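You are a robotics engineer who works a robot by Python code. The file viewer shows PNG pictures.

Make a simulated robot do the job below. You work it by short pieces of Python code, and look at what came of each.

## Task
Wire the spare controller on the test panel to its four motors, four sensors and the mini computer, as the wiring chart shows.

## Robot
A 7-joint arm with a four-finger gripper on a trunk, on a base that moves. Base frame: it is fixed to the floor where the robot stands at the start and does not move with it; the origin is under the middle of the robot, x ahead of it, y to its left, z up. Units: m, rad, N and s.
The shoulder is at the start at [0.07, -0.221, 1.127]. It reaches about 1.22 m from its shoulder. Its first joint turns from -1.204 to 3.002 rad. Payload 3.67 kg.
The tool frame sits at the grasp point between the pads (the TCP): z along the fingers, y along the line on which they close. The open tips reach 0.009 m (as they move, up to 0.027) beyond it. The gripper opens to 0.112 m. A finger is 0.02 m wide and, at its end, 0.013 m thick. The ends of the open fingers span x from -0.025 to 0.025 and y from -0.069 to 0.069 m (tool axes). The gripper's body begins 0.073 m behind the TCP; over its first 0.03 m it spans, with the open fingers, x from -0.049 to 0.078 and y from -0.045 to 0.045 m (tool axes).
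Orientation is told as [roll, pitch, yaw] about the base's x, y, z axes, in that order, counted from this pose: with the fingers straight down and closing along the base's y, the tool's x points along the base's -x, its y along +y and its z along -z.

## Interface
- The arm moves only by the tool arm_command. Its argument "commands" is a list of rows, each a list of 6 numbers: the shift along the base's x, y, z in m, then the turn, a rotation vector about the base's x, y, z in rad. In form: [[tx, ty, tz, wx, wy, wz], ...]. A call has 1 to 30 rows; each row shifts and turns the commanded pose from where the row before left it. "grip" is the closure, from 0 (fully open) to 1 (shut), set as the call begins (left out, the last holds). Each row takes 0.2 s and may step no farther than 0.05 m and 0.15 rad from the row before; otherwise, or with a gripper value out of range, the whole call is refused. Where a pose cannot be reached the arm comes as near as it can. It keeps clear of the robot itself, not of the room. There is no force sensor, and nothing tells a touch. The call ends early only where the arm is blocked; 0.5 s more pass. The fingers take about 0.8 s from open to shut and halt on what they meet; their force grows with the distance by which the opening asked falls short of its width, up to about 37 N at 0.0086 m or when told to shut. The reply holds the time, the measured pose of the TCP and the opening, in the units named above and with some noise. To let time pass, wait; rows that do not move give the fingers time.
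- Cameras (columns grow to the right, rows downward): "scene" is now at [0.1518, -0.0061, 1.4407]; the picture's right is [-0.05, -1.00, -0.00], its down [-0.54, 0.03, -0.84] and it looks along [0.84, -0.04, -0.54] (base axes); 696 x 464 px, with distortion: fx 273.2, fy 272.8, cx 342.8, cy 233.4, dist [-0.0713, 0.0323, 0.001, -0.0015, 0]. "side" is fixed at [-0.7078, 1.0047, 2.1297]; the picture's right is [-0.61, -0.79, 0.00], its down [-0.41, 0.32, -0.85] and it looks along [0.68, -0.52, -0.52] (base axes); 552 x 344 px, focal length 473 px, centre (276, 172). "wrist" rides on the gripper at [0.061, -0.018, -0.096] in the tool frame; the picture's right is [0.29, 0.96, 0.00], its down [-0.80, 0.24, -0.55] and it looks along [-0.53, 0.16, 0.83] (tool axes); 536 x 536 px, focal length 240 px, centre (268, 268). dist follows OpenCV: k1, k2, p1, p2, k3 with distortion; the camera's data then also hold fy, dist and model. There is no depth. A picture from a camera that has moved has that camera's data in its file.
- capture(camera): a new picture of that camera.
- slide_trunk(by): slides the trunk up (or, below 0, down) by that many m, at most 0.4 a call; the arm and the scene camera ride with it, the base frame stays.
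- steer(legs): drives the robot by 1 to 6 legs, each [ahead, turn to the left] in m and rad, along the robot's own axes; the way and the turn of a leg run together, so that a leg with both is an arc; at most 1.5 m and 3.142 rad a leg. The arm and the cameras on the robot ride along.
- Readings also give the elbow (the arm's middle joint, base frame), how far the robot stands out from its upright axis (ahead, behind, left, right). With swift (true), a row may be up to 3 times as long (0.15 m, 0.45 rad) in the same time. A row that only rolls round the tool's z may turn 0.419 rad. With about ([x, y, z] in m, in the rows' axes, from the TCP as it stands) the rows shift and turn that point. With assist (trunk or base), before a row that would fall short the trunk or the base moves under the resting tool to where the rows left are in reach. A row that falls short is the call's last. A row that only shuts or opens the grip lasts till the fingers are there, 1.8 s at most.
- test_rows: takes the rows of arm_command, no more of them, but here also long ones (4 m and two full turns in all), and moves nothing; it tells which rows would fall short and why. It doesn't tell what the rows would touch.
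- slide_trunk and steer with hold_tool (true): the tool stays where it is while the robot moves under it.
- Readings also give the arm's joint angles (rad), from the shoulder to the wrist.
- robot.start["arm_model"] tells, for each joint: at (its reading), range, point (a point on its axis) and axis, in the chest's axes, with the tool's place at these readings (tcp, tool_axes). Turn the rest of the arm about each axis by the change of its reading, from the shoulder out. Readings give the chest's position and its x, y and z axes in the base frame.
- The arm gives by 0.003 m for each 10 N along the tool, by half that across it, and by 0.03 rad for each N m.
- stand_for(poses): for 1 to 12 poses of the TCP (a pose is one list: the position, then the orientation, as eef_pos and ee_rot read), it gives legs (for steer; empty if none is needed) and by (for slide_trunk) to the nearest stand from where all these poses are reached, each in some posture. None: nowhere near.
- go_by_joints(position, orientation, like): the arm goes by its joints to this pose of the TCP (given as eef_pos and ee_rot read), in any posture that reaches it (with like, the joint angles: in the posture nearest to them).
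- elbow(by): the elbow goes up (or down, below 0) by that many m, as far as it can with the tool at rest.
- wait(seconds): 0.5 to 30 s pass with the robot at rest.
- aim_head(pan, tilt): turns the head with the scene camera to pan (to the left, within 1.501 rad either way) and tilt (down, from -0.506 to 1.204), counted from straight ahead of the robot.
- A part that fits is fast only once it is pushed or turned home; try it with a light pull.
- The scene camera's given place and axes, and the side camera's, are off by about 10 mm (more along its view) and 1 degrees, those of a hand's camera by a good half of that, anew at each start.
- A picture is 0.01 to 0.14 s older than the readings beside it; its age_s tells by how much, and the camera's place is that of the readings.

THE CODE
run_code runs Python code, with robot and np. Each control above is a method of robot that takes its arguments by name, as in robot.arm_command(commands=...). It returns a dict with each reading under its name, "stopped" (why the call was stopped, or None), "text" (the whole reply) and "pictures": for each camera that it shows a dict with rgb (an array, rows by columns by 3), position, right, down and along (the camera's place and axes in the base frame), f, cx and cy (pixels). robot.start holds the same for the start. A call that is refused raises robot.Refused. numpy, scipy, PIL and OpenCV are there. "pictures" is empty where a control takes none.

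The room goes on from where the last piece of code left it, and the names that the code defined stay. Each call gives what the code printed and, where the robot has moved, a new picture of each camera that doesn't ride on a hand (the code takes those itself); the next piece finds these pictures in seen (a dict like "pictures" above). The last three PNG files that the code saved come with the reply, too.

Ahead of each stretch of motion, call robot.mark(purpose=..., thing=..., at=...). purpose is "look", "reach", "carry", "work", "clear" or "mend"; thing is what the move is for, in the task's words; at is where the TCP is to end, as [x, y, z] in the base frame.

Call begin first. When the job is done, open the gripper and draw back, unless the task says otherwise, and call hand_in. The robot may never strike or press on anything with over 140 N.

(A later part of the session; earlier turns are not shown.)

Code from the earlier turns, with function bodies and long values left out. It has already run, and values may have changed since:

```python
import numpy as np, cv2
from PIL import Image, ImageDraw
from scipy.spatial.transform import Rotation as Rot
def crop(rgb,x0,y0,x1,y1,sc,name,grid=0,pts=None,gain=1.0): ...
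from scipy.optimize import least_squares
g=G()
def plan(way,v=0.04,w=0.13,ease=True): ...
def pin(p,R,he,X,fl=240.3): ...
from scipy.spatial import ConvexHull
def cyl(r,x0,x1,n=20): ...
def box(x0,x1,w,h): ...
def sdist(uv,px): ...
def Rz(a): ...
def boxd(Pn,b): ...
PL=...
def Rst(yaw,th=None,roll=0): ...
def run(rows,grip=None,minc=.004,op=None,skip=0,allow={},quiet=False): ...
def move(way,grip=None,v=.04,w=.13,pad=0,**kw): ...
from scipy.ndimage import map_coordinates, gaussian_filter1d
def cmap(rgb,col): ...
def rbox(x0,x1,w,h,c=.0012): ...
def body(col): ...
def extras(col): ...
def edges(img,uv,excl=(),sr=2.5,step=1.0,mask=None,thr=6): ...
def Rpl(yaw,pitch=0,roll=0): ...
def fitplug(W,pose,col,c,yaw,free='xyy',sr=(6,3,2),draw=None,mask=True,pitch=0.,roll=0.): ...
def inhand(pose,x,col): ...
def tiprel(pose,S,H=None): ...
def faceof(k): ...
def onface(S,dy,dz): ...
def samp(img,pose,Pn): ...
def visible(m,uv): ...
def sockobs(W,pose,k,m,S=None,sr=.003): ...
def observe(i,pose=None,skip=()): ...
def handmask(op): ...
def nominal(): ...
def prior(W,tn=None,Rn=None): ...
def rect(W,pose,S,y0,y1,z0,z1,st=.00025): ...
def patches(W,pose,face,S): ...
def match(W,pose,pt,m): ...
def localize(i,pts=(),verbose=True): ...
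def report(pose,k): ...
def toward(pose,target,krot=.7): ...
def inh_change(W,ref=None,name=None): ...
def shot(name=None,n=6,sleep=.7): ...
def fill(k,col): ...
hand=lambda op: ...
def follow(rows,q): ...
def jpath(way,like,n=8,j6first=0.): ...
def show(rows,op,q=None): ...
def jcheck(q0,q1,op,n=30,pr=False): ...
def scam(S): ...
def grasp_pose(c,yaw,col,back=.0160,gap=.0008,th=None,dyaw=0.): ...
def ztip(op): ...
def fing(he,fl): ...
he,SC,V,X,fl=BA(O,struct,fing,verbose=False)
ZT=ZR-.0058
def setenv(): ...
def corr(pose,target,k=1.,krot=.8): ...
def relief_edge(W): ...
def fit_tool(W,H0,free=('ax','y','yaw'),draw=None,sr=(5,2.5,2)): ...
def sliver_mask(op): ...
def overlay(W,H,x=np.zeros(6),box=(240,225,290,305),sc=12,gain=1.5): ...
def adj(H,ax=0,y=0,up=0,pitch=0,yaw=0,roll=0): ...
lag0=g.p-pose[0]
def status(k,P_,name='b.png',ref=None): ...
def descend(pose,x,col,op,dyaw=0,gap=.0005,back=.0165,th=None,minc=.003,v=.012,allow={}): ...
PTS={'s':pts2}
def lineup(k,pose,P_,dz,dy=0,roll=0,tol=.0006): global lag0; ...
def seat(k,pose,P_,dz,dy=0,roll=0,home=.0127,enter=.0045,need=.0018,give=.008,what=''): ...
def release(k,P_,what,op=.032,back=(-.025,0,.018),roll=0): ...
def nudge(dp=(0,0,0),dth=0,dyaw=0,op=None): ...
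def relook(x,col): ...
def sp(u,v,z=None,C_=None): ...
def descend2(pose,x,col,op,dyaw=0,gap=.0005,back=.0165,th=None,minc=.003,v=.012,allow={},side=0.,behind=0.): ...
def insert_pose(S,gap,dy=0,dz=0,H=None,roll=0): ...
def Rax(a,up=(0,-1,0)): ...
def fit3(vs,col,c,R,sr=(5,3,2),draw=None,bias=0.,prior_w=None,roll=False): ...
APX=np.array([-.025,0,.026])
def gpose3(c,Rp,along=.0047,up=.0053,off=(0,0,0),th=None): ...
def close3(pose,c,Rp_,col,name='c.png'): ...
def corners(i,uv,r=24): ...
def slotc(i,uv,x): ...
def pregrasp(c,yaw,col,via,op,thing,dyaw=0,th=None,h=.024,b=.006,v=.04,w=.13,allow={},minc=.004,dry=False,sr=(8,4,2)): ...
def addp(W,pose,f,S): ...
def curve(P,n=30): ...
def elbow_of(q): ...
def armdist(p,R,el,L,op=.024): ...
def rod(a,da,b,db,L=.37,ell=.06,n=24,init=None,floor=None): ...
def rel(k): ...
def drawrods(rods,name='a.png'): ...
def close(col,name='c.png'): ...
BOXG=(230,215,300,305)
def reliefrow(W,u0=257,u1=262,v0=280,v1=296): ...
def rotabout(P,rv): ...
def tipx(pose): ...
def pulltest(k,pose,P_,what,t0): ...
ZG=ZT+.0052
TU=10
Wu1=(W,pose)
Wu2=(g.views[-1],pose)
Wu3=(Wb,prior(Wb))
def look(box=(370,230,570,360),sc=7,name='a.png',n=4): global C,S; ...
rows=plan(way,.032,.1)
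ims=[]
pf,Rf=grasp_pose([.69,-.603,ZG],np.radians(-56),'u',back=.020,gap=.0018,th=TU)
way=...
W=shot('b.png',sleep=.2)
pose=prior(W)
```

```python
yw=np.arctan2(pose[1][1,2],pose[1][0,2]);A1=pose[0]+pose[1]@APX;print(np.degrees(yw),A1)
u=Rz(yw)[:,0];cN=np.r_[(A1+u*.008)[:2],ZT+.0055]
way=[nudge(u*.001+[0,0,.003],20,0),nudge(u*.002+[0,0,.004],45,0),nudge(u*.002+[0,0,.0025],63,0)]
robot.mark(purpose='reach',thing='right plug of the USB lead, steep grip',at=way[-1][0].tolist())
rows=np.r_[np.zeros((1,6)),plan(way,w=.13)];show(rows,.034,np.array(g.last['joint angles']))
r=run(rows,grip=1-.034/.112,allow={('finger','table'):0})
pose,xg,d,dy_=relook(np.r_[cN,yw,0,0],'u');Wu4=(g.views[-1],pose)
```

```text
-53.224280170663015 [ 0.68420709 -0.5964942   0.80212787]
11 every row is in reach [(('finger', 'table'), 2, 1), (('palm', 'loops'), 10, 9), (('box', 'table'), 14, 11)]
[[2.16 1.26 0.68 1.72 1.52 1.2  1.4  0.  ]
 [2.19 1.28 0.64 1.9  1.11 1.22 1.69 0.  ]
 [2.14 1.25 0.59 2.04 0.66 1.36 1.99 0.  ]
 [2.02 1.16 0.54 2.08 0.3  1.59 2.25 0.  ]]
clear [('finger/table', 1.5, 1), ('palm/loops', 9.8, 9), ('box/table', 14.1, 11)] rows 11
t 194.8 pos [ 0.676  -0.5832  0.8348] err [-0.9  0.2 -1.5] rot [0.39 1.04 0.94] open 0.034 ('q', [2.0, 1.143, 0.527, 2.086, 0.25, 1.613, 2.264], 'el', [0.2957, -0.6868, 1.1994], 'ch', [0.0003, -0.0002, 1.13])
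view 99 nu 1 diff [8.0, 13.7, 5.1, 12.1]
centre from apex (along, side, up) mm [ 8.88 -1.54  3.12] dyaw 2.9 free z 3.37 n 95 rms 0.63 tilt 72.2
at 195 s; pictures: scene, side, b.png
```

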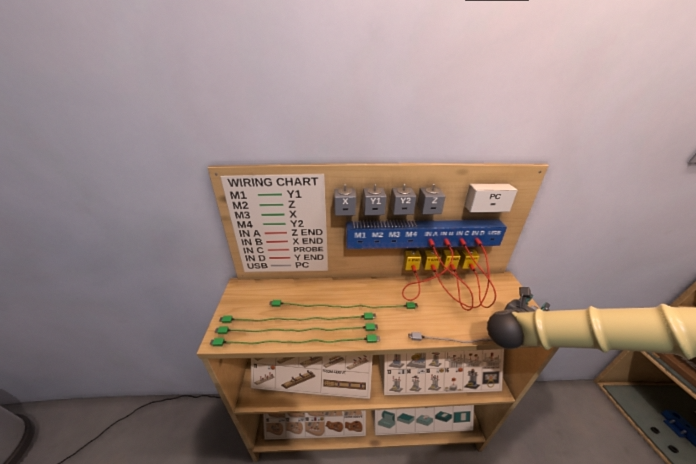

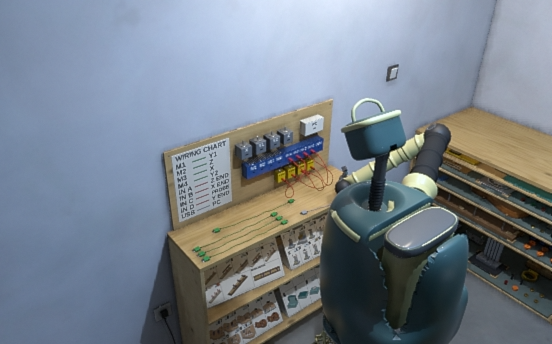

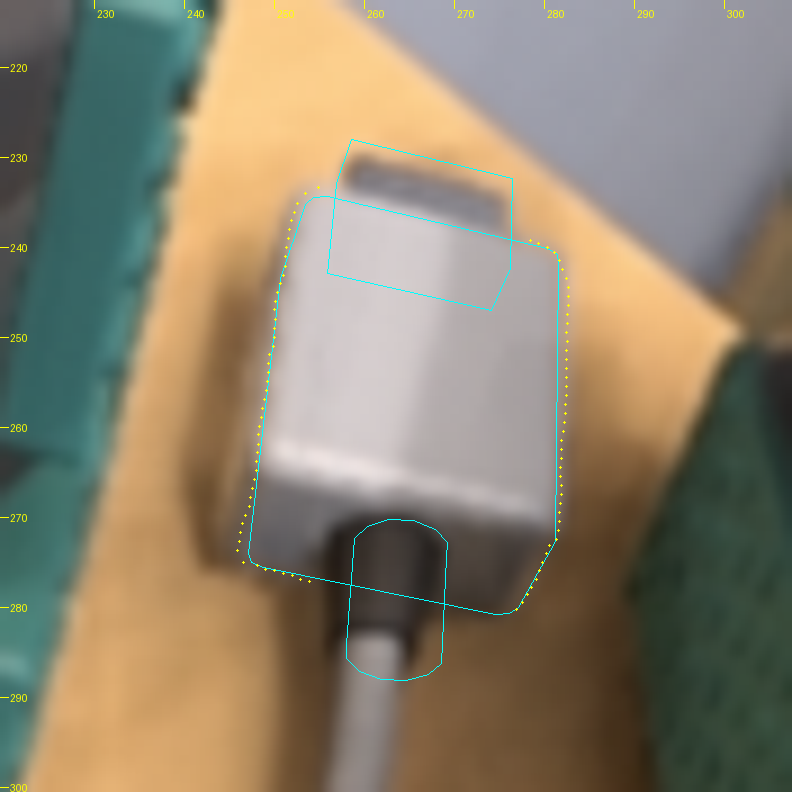

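```python
def rbody(L,w,h,r=.0012):
    d=np.array([v for v in itertools.product((-1,-.41,0,.41,1),repeat=3) if max(map(abs,v))==1],float);d/=np.linalg.norm(d,axis=1)[:,None]
    P=np.array([np.array([sx*(L/2-r),sy*(w/2-r),sz*(h/2-r)])+r*q for sx in(1,-1) for sy in(1,-1) for sz in(1,-1) for q in d if q[0]*sx>=0 and q[1]*sy>=0 and q[2]*sz>=0]);return P
import itertools
def parts(D):
    L,w,h,t,bw,bh=[D[k] for k in('L','w','h','tip','bw','bh')]
    return rbody(L,w,h),np.vstack([cyl(.0035,-L/2,-L/2,12),cyl(.0025,-L/2-.008,-L/2-.008,12)]),box(L/2,L/2+t,bw,bh)
def wire(W,pose,c,R,D,r_=36,sc=9,gain=1.0):
    Ps=parts(D);T=lambda Q:pin(*pose,he,Q@R.T+c);c_=T(Ps[0]).mean(0).astype(int);x0,y0=np.clip(c_-r_,0,536-2*r_)
    im=crop(W['rgb'],x0,y0,x0+2*r_,y0+2*r_,sc,None,10,gain=gain);d=ImageDraw.Draw(im)
    L,w,h=D['L'],D['w'],D['h'];top=np.array([(sx*(L/2-.0004),sy*(w/2-.0004),h/2-.0004) for sx in(1,-1) for sy in(1,-1)])
    for Q,col in zip(Ps+(top,),[(0,255,255)]*3+[(255,0,255)]):
        q=T(Q);q=(q[ConvexHull(q).vertices]-[x0,y0]+.5)*sc;d.line([tuple(a) for a in np.r_[q,q[:1]]],fill=col)
    return np.array(im)
def edges2(W,uv,excl,col,sr,mask):
    a=W['rgb'].astype(float);Y=a@[.3,.59,.11];cm=cmap(W['rgb'],col)
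    e=edges(cm,uv,excl,sr,mask=mask,thr=4)
    out=[];hq=ConvexHull(uv).equations;t=np.arange(-2.4,2.41,.2)
    for q in e:
        n=hq[np.argmax(hq[:,:2]@q+hq[:,2]),:2];pr=map_coordinates(Y,[q[1]+t*n[1],q[0]+t*n[0]],order=3,prefilter=False);gr=np.abs(gaussian_filter1d(pr,1.5,order=1,mode='nearest')*5);j=5+np.argmax(gr[5:-5])
        if gr[j]>9 and j not in(5,len(t)-6): out.append(np.r_[q+n*(t[j]+.1*(gr[j-1]-gr[j+1])/(gr[j-1]-2*gr[j]+gr[j+1])),1.])
        else: out.append(np.r_[q-.3*n,.4])
    return np.array(out).reshape(-1,3)
def fitdims2(groups,col,D,free=('L','w','h'),zb=None):
    D=dict(D);xs=[np.array(x_,float) for _,x_ in groups];zb=ZT+.0002 if zb is None else zb
    def pr(pose,x_,D,Q): return pin(*pose,he,Q@Rz(x_[2]).T+[x_[0],x_[1],zb+D['h']/2])
    nv=sum(len(v) for v,_ in groups);offs=np.zeros((nv,2))
    for sr in(3,2,2):
        Ps=parts(D);E=[];i=0
        for gi,(vs,_) in enumerate(groups):
            for W,pose in vs:
                x_=xs[gi]+np.r_[offs[i],0];E.append((gi,pose,edges2(W,pr(pose,x_,D,Ps[0]),[pr(pose,x_,D,q) for q in Ps[1:]],col,sr,handmask(W['open']))));i+=1
        def un(z):
            D2=dict(D)
            for k,v in zip(free,z): D2[k]=D[k]+v
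            z=z[len(free):];return D2,[x_+z[3*i:3*i+3] for i,x_ in enumerate(xs)],offs+z[3*len(xs):].reshape(-1,2)
        def res(z):
            D2,x2,o2=un(z);B=rbody(D2['L'],D2['w'],D2['h'])
            return np.concatenate([sdist(pr(pose,x2[gi]+np.r_[o2[i],0],D2,B),e[:,:2])*e[:,2] for i,(gi,pose,e) in enumerate(E)]+[o2.ravel()/.002])
        z=least_squares(res,np.zeros(len(free)+3*len(xs)+2*nv),x_scale=[1e-3]*len(free)+[1e-3,1e-3,.05]*len(xs)+[1e-3]*2*nv,loss='soft_l1',f_scale=.3);D,xs,offs=un(z.x)
    print({k:round(v*1e3,2) for k,v in D.items()},'rms',np.sqrt(np.mean(z.fun**2)).round(2),[np.r_[x_[:2],np.degrees(x_[2])].round(4) for x_ in xs])
    ims=[];i=0
    for gi,(vs,_) in enumerate(groups):
        for W,pose in vs: x_=xs[gi]+np.r_[offs[i],0];ims.append(wire(W,pose,np.r_[x_[:2],zb+D['h']/2],Rz(x_[2]),D,sc=7));i+=1
    return D,xs,ims
DU=dict(L=.025,w=.02,h=.011,tip=.008,bw=.012,bh=.0045)
DU,xs,ims=fitdims2([([(g.views[70],prior(g.views[70]))],(.7786,-.5938,-np.pi/2)),([Wu1,Wu3],(.7765,-.5903,np.radians(-89))),([Wu4],np.r_[xg[:2],xg[3]-.05])],'u',DU)
Image.fromarray(np.vstack([np.hstack(ims[:2]),np.hstack(ims[2:])])).resize((1400,1400),Image.LANCZOS).save('a.png')
```

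```text
{'L': np.float64(23.97), 'w': np.float64(20.25), 'h': np.float64(9.66), 'tip': 8.0, 'bw': 12.0, 'bh': 4.5} rms 0.51 [array([  0.7791,  -0.5944, -92.1283]), array([  0.7766,  -0.5902, -90.7839]), array([  0.6897,  -0.6071, -58.6305])]
at 195 s; pictures: a.png
```

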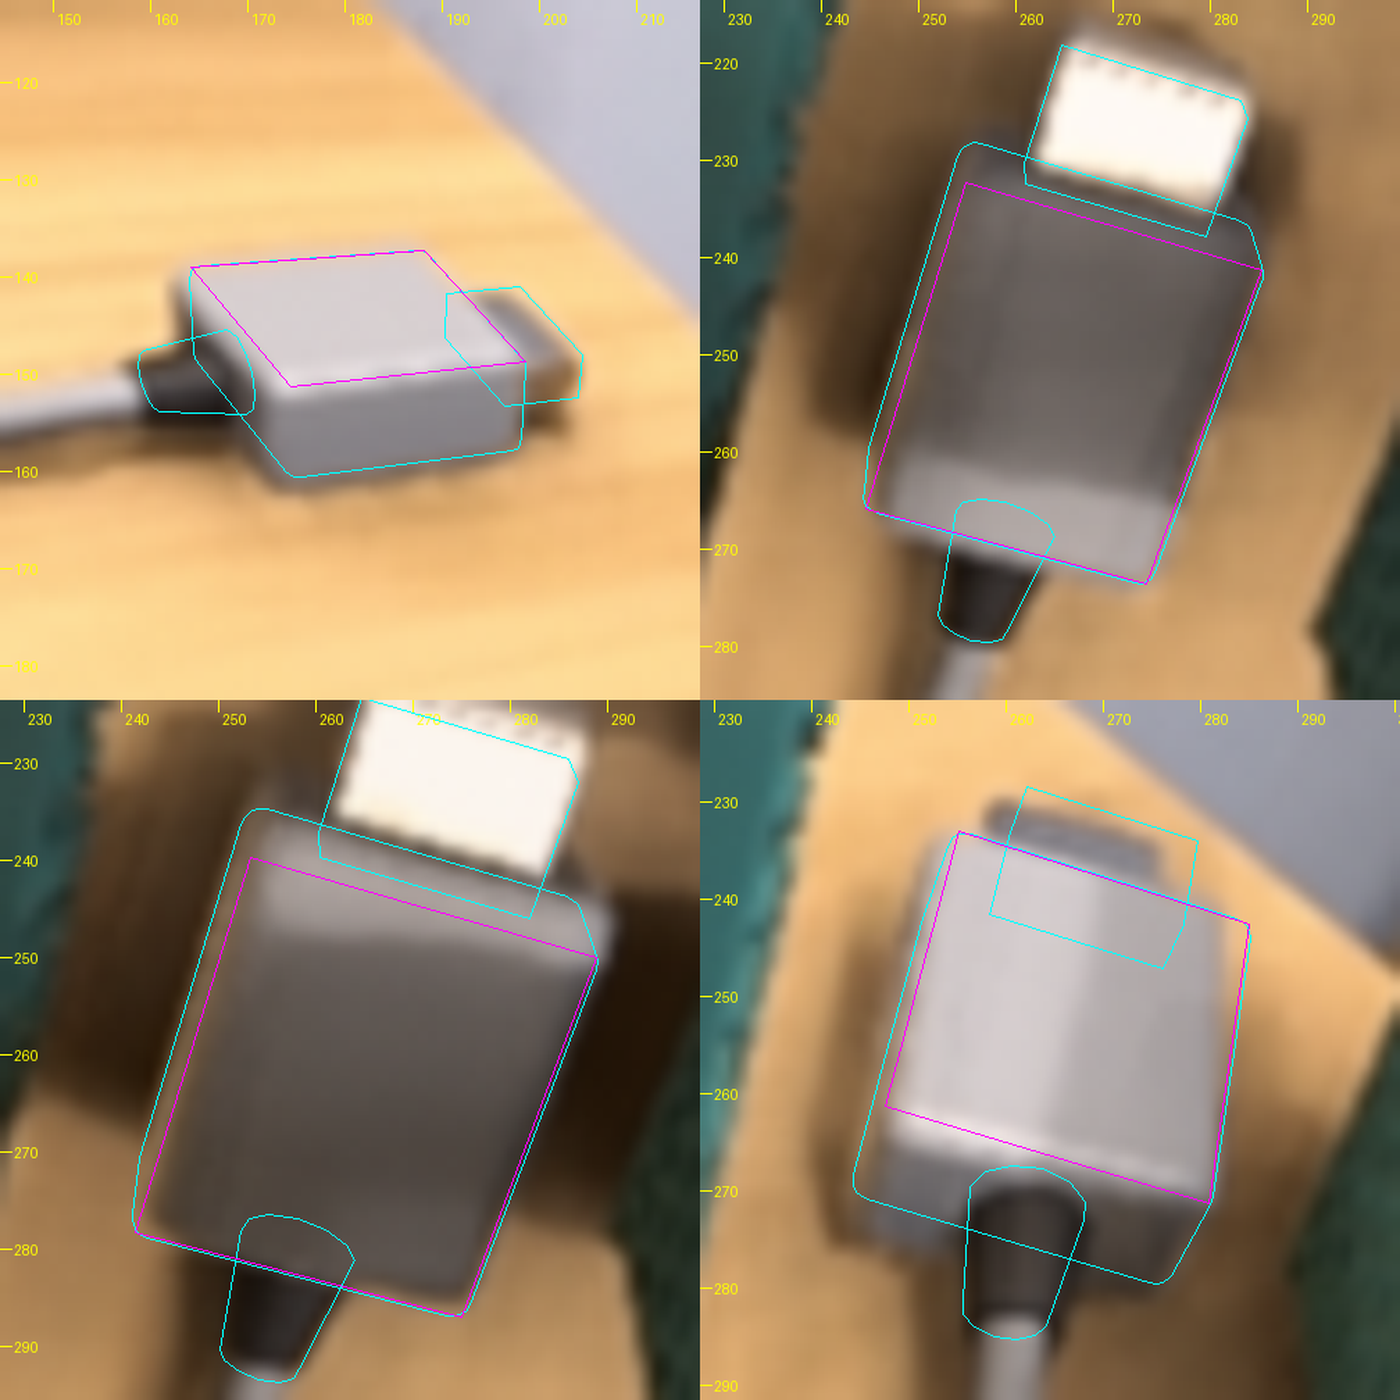

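```python
def cpt(D,k,e=.0003):
    L,w,h,t,bw,bh=[D[q] for q in('L','w','h','tip','bw','bh')]
    sx={'f':1,'r':-1}.get(k[1]);sy={'l':1,'r':-1}[k[2]]
    if k[0]=='T': return np.array([sx*(L/2-e),sy*(w/2-e),h/2-e])
    if k[0]=='B': return np.array([sx*(L/2-e),sy*(w/2-e),-h/2+e])
    if k[0]=='b': return np.array([L/2+(t if sx>0 else 0),sy*bw/2,bh/2])
def fitcorn(obs,D,x0s,free=(),zb=None):
    zb=ZT+.0002 if zb is None else zb
    def un(z):
        D2=dict(D)
        for k,v in zip(free,z): D2[k]=v
        return D2,z[len(free):].reshape(-1,3)
    def res(z):
        D2,xs=un(z);return np.concatenate([pin(*pose,he,Rz(x_[2])@cpt(D2,k)+[x_[0],x_[1],zb+D2['h']/2])[0]-uv for (pose,o),x_ in zip(obs,xs) for k,uv in o.items()])
    z=least_squares(res,np.r_[[D[k] for k in free],np.ravel(x0s)],x_scale=[1e-3]*len(free)+[1e-3,1e-3,.05]*len(obs),loss='soft_l1',f_scale=.5)
    D2,xs=un(z.x);print({k:round(float(v)*1e3,2) for k,v in D2.items()},'rms',np.sqrt(np.mean(z.fun**2)).round(2));return D2,xs
obs=[(prior(g.views[70]),dict(Trl=(162.2,138.8),Tfl=(187,136.6),Tfr=(198.3,148.6),Trr=(172.2,151),Brr=(172.5,161.8),Bfr=(197.6,157.8),bfr=(203.7,148.8),bfl=(196,141.5))),
 (Wu1[1],dict(Tfl=(254.8,231.5),Tfr=(285,238.7),Trr=(275,273.5),Trl=(246,267),bfl=(265.3,217),bfr=(284.3,222),brr=(280.3,235),brl=(262,230.3))),
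 (Wu2[1],dict(Tfl=(249.8,236),Tfr=(285.3,246.5),Trr=(269.7,285),Trl=(239.5,276.5),bfl=(262,220),bfr=(283,226),brr=(278.5,240.5),brl=(257.8,235))),
 (Wu4[1],dict(Tfl=(252,233.2),Tfr=(281.2,239.6),Trr=(281.6,270),Trl=(248.3,263.3),Brl=(245.5,275.5),Brr=(276.5,282),bfl=(257.8,229.4),bfr=(275.8,234)))]
DU=dict(L=.025,w=.02,h=.011,tip=.008,bw=.012,bh=.0045)
DU,xs=fitcorn(obs,DU,[(.7786,-.5938,-1.57),(.7765,-.59,-1.57),(.7765,-.59,-1.57),(.689,-.604,-.95)],('L','w','h','tip','bw'));print(xs)
ims=[wire(W_,p_,np.r_[x_[:2],ZT+.0002+DU['h']/2],Rz(x_[2]),DU,sc=9) for (W_,p_),x_ in zip([(g.views[70],obs[0][0]),Wu1,Wu2,Wu4],xs)]
Image.fromarray(np.vstack([np.hstack(ims[:2]),np.hstack(ims[2:])])).save('a.png')
```

```text
{'L': 24.83, 'w': 19.44, 'h': 11.39, 'tip': 8.35, 'bw': 11.65, 'bh': 4.5} rms 0.63
[[ 0.77708786 -0.59183336 -1.5858839 ]
 [ 0.77620523 -0.59144363 -1.54287328]
 [ 0.77735326 -0.59147841 -1.57103675]
 [ 0.68938508 -0.60501472 -0.91470623]]
at 195 s; pictures: a.png
```

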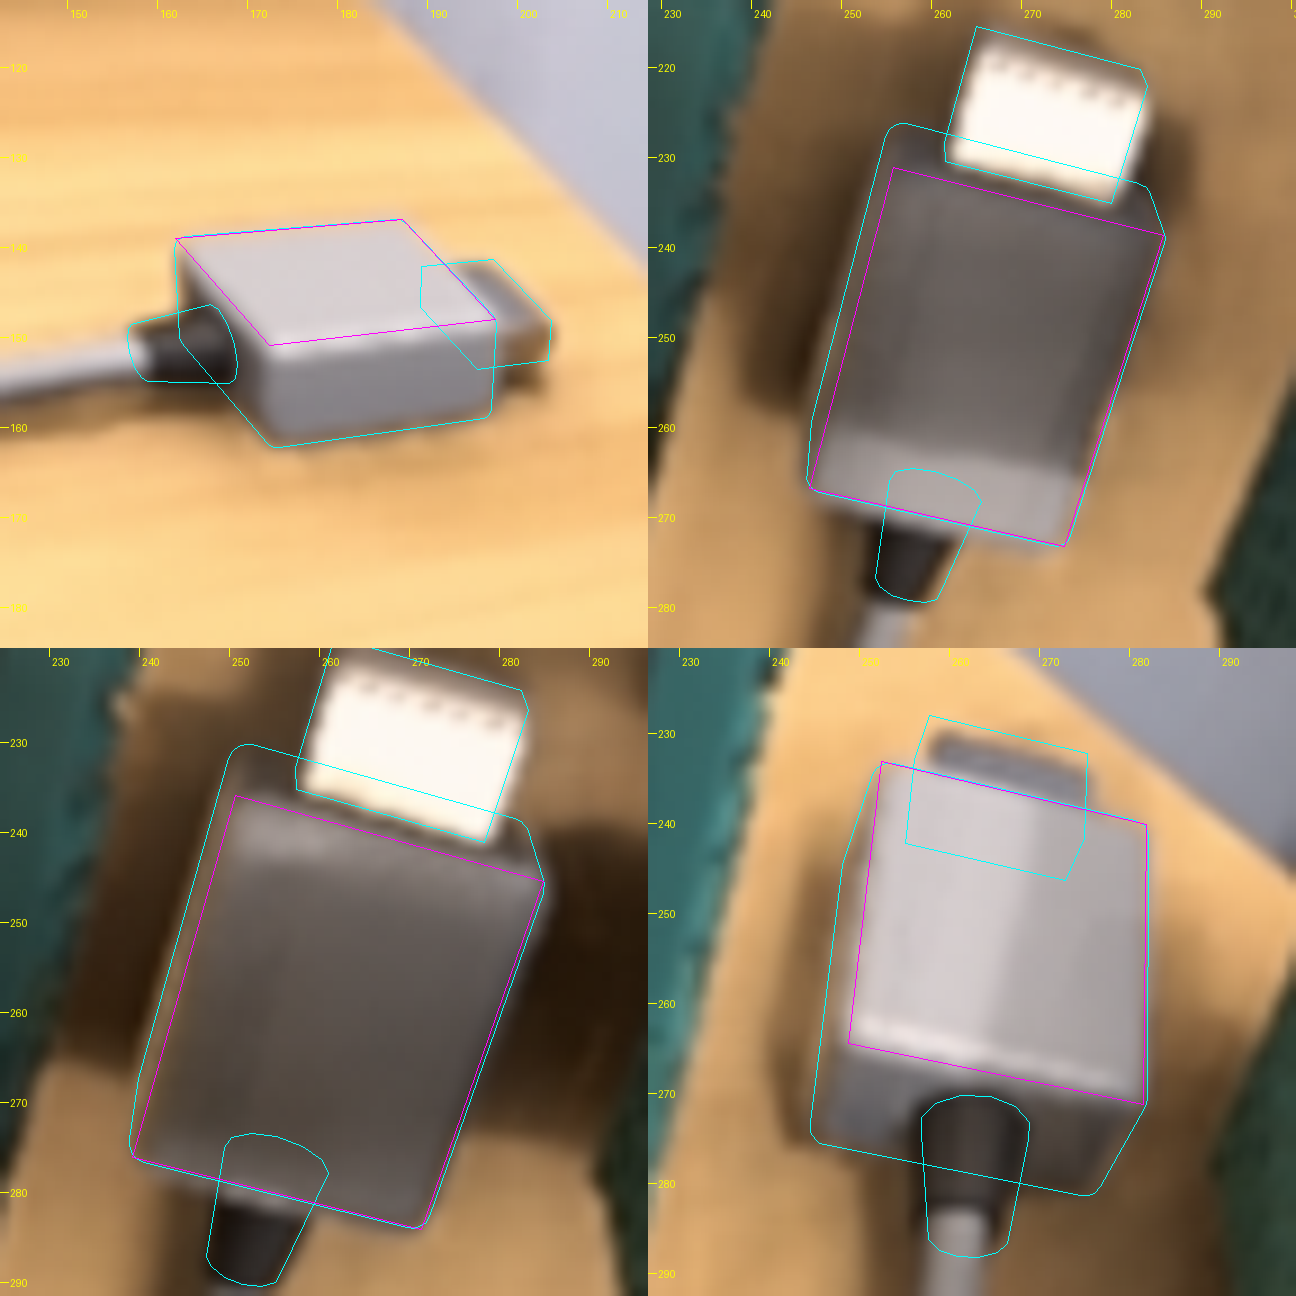

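```python
PL['u']=dict(L=.025,w=.0195,h=.011,tip=.0085);DU=dict(L=.025,w=.0195,h=.011,tip=.0085,bw=.012,bh=.0045);ZU=ZT+.0057
def body(col):
    d=PL[col]
    return cyl(d['w']/2,-d['L']/2,d['L']/2,28) if col=='r' else rbody(d['L'],d['w'],d['h'],.001)
def extras(col):
    d=PL[col];L=d['L']/2
    rel=np.vstack([cyl(.0035,-L,-L,12),cyl(.0025,-L-.008,-L-.008,12)])
    tip=cyl(.00175,L,L+d['tip'],12) if col=='r' else box(L,L+d['tip'],.014 if col=='g' else .012,.0045)
    return rel,tip
xu=np.r_[xs[3][:2],ZU,np.radians(-53.2),0,0]
pg,Rg=grasp_pose(xu[:3],xu[3],'u',back=.017,gap=.0005)
t=corr(pose,(pg,Rg));print((t[0]-g.p)*1e3)
r=move([t],v=.006,allow={('finger','table'):-.002},quiet=True)
W=shot();pose=prior(W);print('pose-target',Rz(xu[3]).T@(pose[0]-pg)*1e3,np.degrees(Rot.from_matrix(pose[1]@Rg.T).as_rotvec()).round(2))
Image.fromarray(wire(W,pose,xu[:3],Rz(xu[3]),DU,sc=12)).save('a.png')
```

```text
[ 1.0479131  -3.71542597 -2.07599996]
t 195.5 pos [ 0.6787 -0.5886  0.8324] err [ 0.7 -1.5 -1.9] rot [0.17 1.15 0.62] open 0.034 
view 100 nu 1 diff [1.8, 1.8, 7.0, 2.9]
pose-target [1.27923904 1.00073129 0.03885598] [-0.1   0.27 -0.64]
at 195 s; pictures: scene, side, a.png
```

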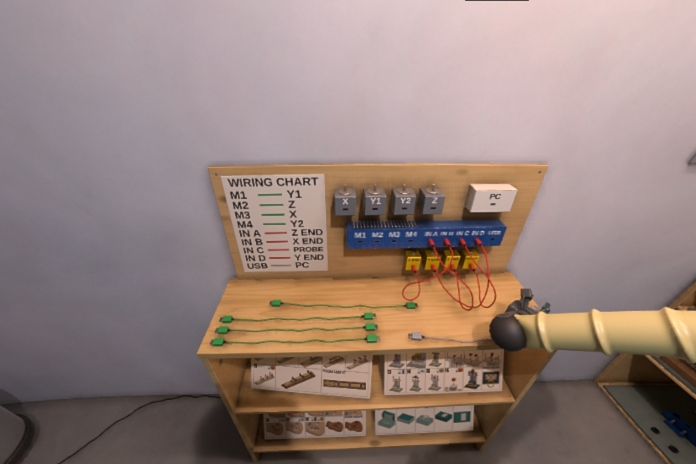

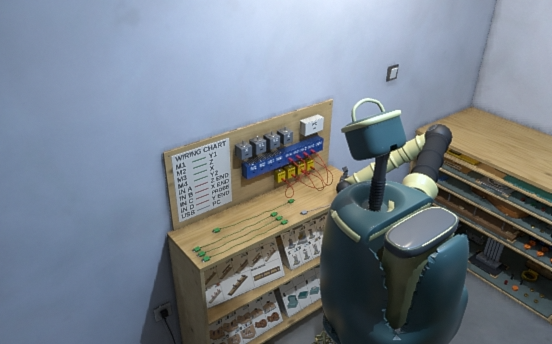

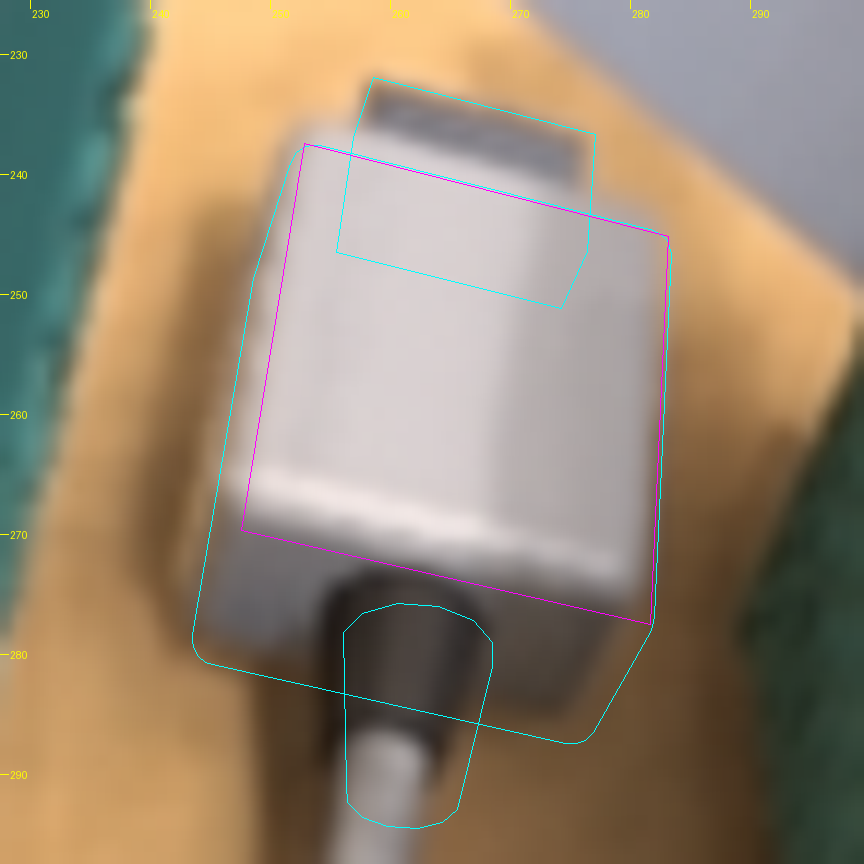

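```python
_,x1=fitcorn([(pose,dict(Tfl=(251.6,235.2),Tfr=(282.3,242.7),Trr=(281,275),Trl=(246.2,267.3),Brr=(275,285.3),Brl=(243.5,278.8)))],DU,[xu[[0,1,3]]])
xg=np.r_[x1[0][:2],ZU,x1[0][2],0,0];A=pose[0]+pose[1]@APX;yw=np.arctan2(pose[1][1,2],pose[1][0,2])
print('centre from apex',Rz(xg[3]).T@(xg[:3]-A)*1e3,np.degrees(xg[3]-yw))
g.pre=(len(g.views)-1,pose,xg);close('u')
```

```text
{'L': 25.0, 'w': 19.5, 'h': 11.0, 'tip': 8.5, 'bw': 12.0, 'bh': 4.5} rms 0.28
centre from apex [4.74762144 0.02083514 5.18662843] 1.3219100587379515
t 196.4 pos [ 0.6789 -0.5891  0.8327] err [ 0.9 -2.  -1.6] rot [0.17 1.15 0.62] open 0.0198 
view 101 nu 1 diff [13.1, 9.2, 6.2, 15.8]
dz of second reading -0.18 H vs ref [-0.21  0.   -0.27]
at 196 s; pictures: scene, side, c.png
```

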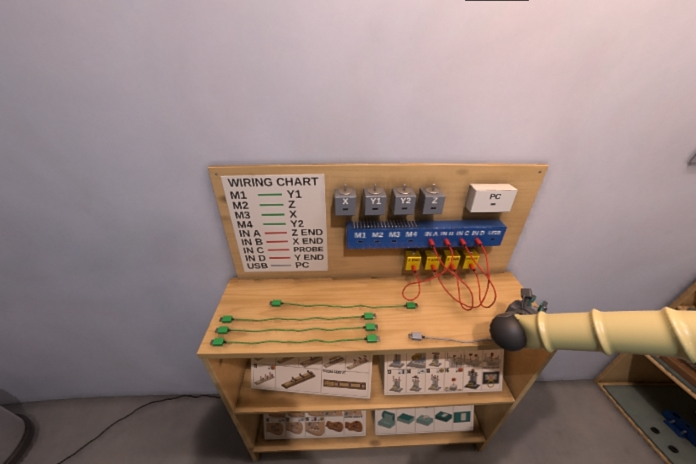

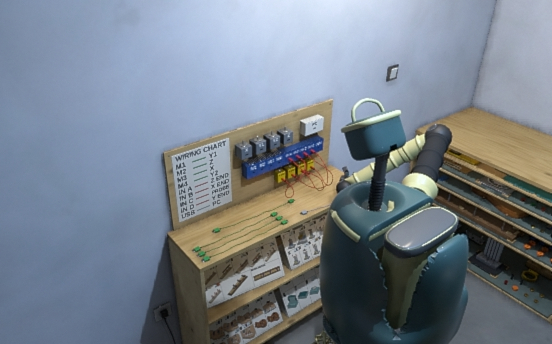

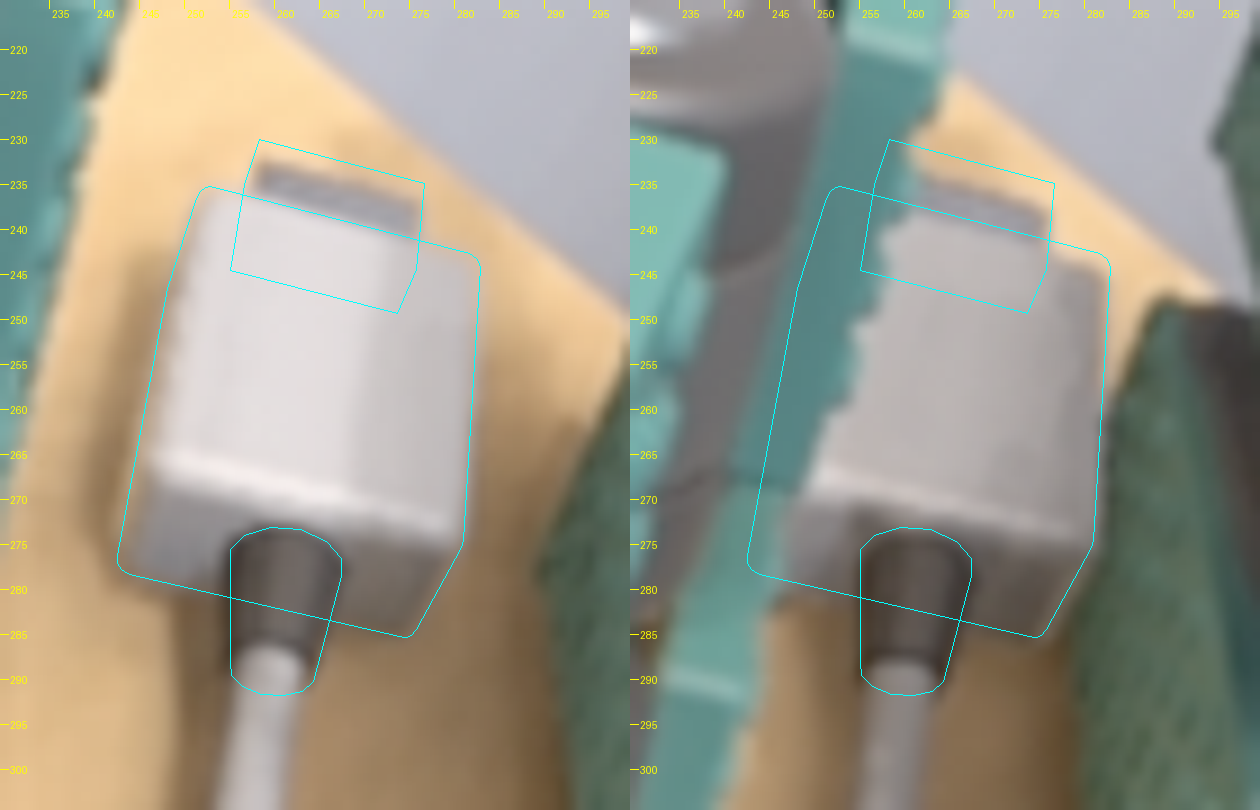

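```python
g.H=adj(g.H,ax=-.5,up=-.1);g.pitch=-.4;DZU=-.0003
pi,Ri=insert_pose(X['USB'],.025,dz=DZU)
way=[(g.p+[-.003,.002,.04],g.R),(np.array([.68,-.56,.945]),Rst(-33)),(np.array([.71,-.497,1.008]),Rst(-7)),(pi,Ri)]
robot.mark(purpose='carry',thing='plug of the USB lead to the USB socket',at=insert_pose(X['USB'],.003)[0].tolist())
r=move(way,v=.035,w=.12,allow={('finger','table'):-.001},minc=.002)
W=shot('a.png');pose=localize(len(g.views)-1,PTS['c']+PTS['s']);report(pose,'USB')
def ov2(Wa,Wb,name='b.png',box=None): Image.fromarray(np.hstack([overlay(Wa,g.H,box=box or BOXG,sc=9,gain=1.2),overlay(Wb,g.H,box=box or BOXG,sc=9,gain=1.2)])).save(name)
ov2(g.ref,W);look((380,230,540,360),6,'c.png')
```

```text
clear [('knuckle/loops', 4.9, 7), ('finger/table', 7.4, 1), ('finger/loops', 8.5, 8)] rows 11
t 199.0 pos [ 0.7506 -0.4858  1.0069] err [-1.4 -1.7 -0.7] rot [-1.01  0.58  0.84] open 0.0198 ('q', [2.459, 1.468, 0.51, 2.149, 0.225, 0.623, 1.457], 'el', [0.1405, -0.7346, 1.1654], 'ch', [0.0003, -0.0003, 1.1299])
view 102 nu 1 diff [11.6, 4.2, 3.3, 1.4]
loc [] 8 patches; shift [ 0.17 -0.04  0.04] [0.02 0.1  0.05] rms px 0.12
tip vs USB mm [-26.6   -1.33  -1.88] deg [-0.95  0.29  0.83]
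at 199 s; pictures: scene, side, a.png, b.png, c.png
```

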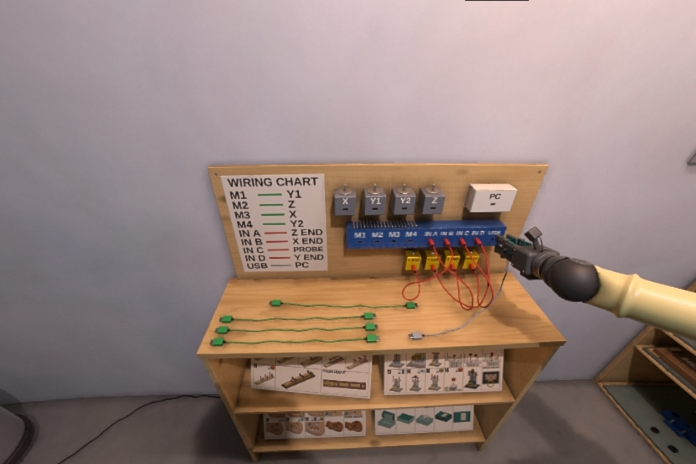

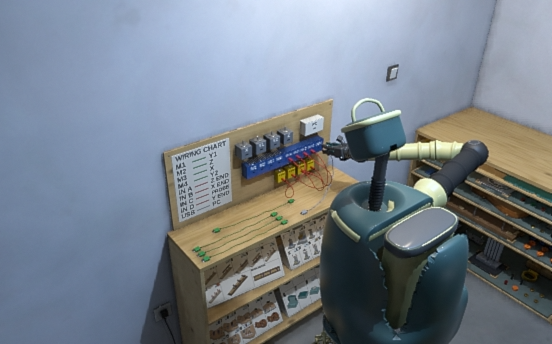

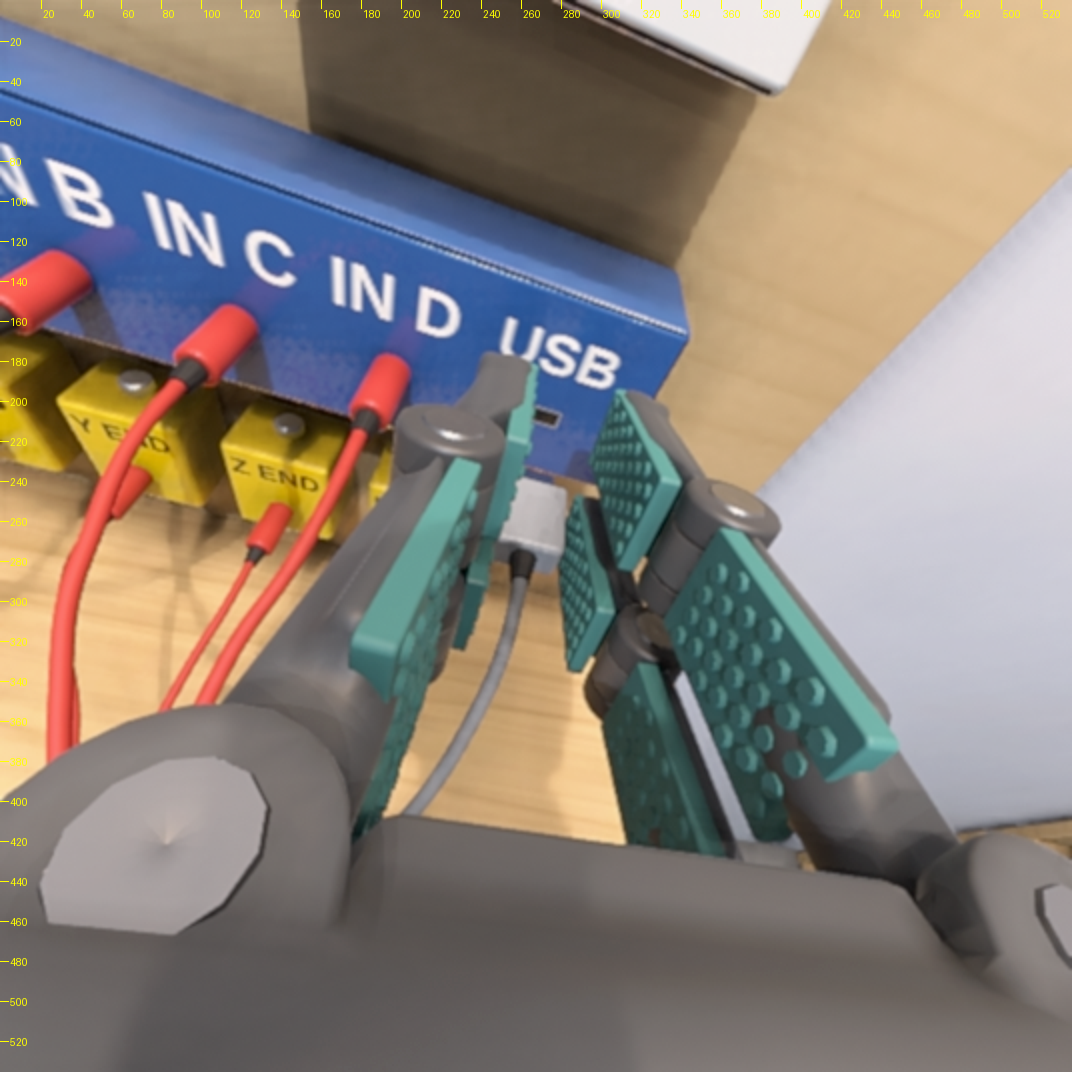

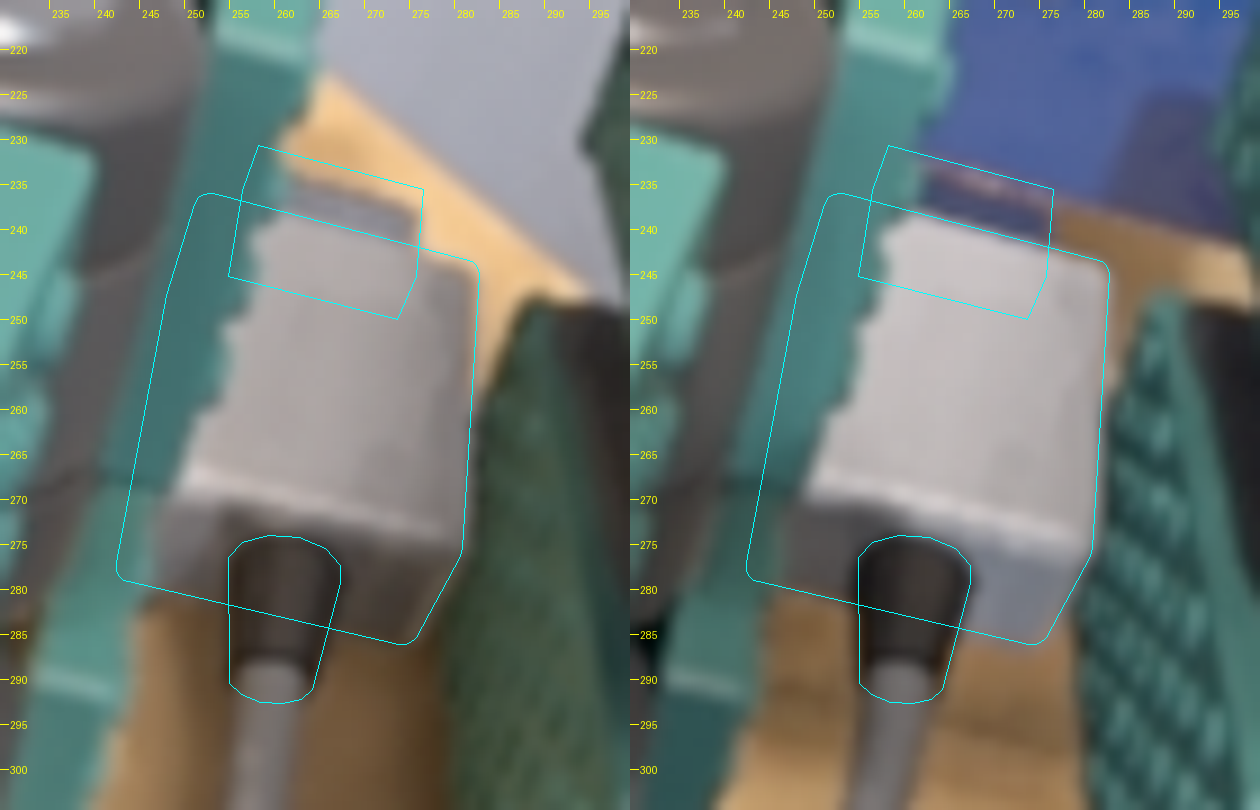

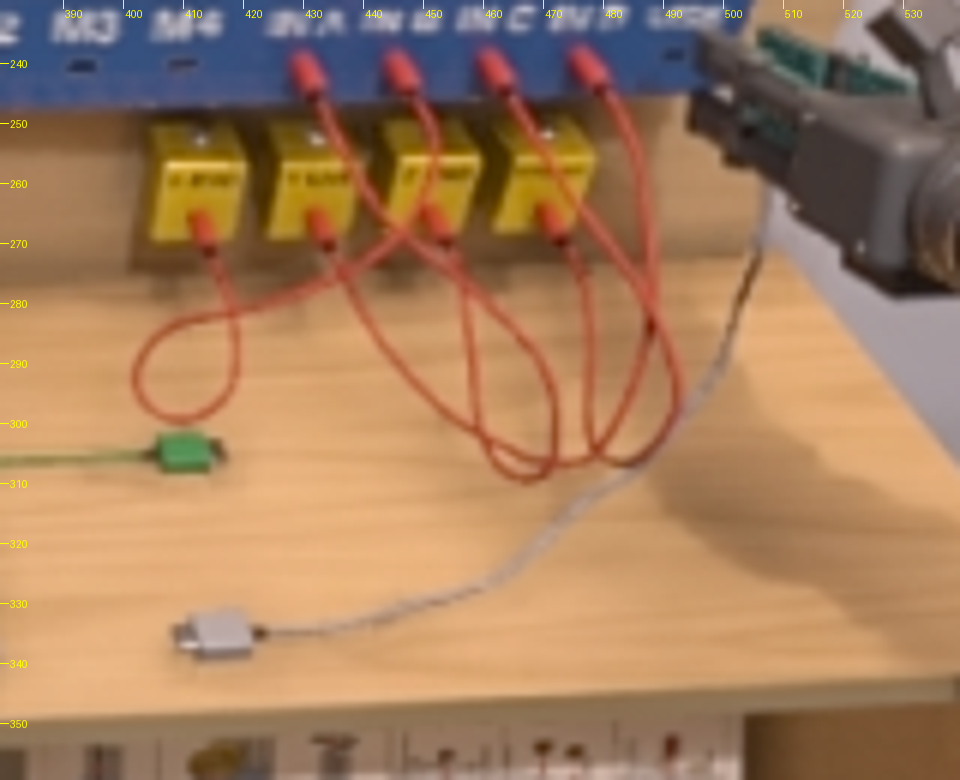

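```python
def rectview(i,k,hy=.013,hz=.007,pose=None):
    W=g.views[i];im,_,_,_=rect(W,pose or W['pose'],X[k],-hy,hy,-hz,hz,.00005);im=Image.fromarray(np.clip(im*1.5,0,255).astype(np.uint8));d=ImageDraw.Draw(im);cx,cy=im.size[0]/2,im.size[1]/2
    for w_,h_ in((.013,.0055),): d.rectangle([cx-w_/1e-4,cy-h_/1e-4,cx+w_/1e-4,cy+h_/1e-4],outline=(255,255,0))
    d.line([cx-8,cy,cx+8,cy],fill=(255,0,0));d.line([cx,cy-8,cx,cy+8],fill=(255,0,0));d.text((3,3),f'{k} {i}',fill=(255,255,0));return np.array(im)
Image.fromarray(np.vstack([np.hstack([rectview(i,'USB') for i in(102,64,86)]),np.hstack([rectview(i,'M4') for i in(73,64,86)]),np.hstack([rectview(58,'PC'),rectview(69,'PC'),rectview(73,'M3')])])).save('a.png')
```

```text
at 199 s; pictures: a.png
```

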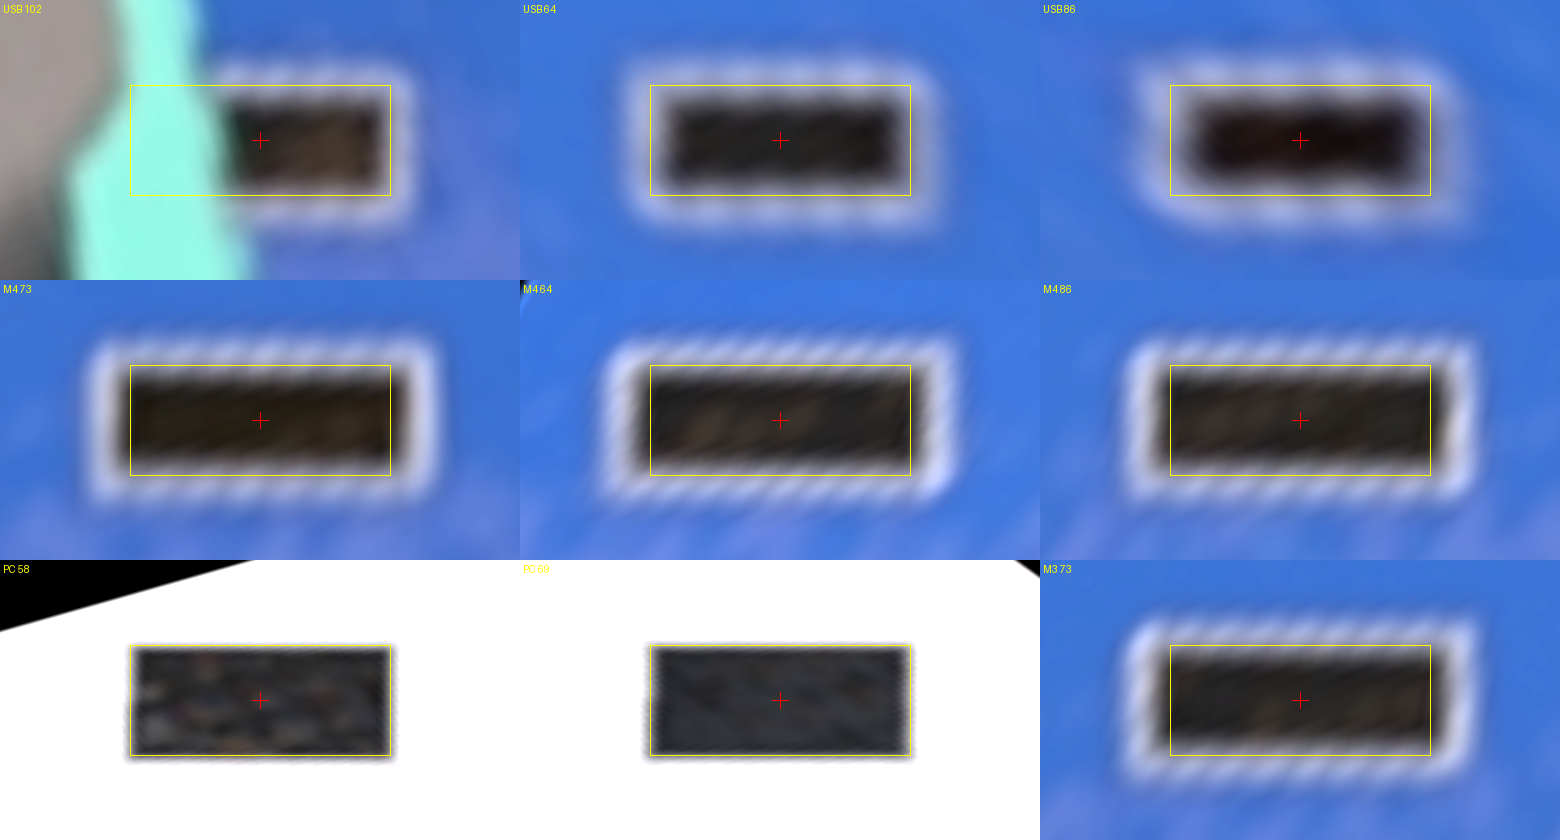

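```python
def status(k,P_,name='b.png',ref=None):
    W=shot(sleep=.4);W['contact']=True;pose=localize(len(g.views)-1,P_);t=report(pose,k);print('give',((g.p-pose[0]-lag0)*1e3).round(1))
    if name:
        if g.H['col']=='r': Image.fromarray(np.hstack([overlay(ref or g.views[-2],g.H),overlay(W,g.H)])).save(name)
        else: ov2(ref or g.views[-2],W,name)
    return pose,t
pose=lineup('USB',pose,PTS['c'],DZU,tol=.0003);ov2(g.ref,g.views[-1],'a.png')
pose,ok=seat('USB',pose,PTS['c'],DZU,home=.0083,enter=.004,need=.0016,what='the USB socket');print(ok)
```

```text
t 200.1 pos [ 0.7746 -0.4838  1.0082] err [-0.8 -1.1 -0.6] rot [-1.04  0.69  1.04] open 0.0198 
view 103 nu 1 diff [4.5, 7.7, 2.7, 9.0]
loc [] 4 patches; shift [-0.34 -0.31 -0.53] [-0.01  0.    0.01] rms px 0.03
tip vs USB mm [-3.46  0.09 -0.69] deg [-0.31 -0.3   0.35]
t 201.1 pos [ 0.7794 -0.4834  1.0079] err [-3.5 -0.6 -1.3] rot [-0.95  0.69  0.68] open 0.0198 
view 104 nu 1 diff [3.3, 6.2, 3.0, 1.4]
loc [] 3 patches; shift [-0.71  0.36  0.38] [ 0.01 -0.    0.02] rms px 0.05
tip vs USB mm [1.7  0.55 0.33] deg [-0.29 -0.1   0.1 ]
give [ 2.2 -0.7 -0.8]
t 202.2 pos [ 0.7863 -0.4826  1.0082] err [-8.9  0.2 -1. ] rot [-0.97  1.15  0.63] open 0.0198 
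view 105 nu 1 diff [1.3, 0.8, 0.9, 14.4]
loc [] 3 patches; shift [ 0.35 -0.74  0.34] [ 0.01 -0.   -0.01] rms px 0.04
tip vs USB mm [8.4  0.5  0.06] deg [-0.31  0.3   0.05]
give [ 7.6 -0.7 -0.8]
t 202.9 pos [ 0.7859 -0.4825  1.0077] err [ 0.9  0.3 -1.5] rot [-1.03  0.41  0.58] open 0.0198 
view 106 nu 1 diff [7.5, 1.0, 10.9, 3.7]
loc [] 3 patches; shift [-0.13 -0.93  0.39] [ 0.01 -0.   -0.  ] rms px 0.06
tip vs USB mm [8.52 0.58 0.  ] deg [-0.34 -0.45  0.02]
give [-2.3 -0.8 -0.2]
True
at 203 s; pictures: scene, side, a.png, b.png
```

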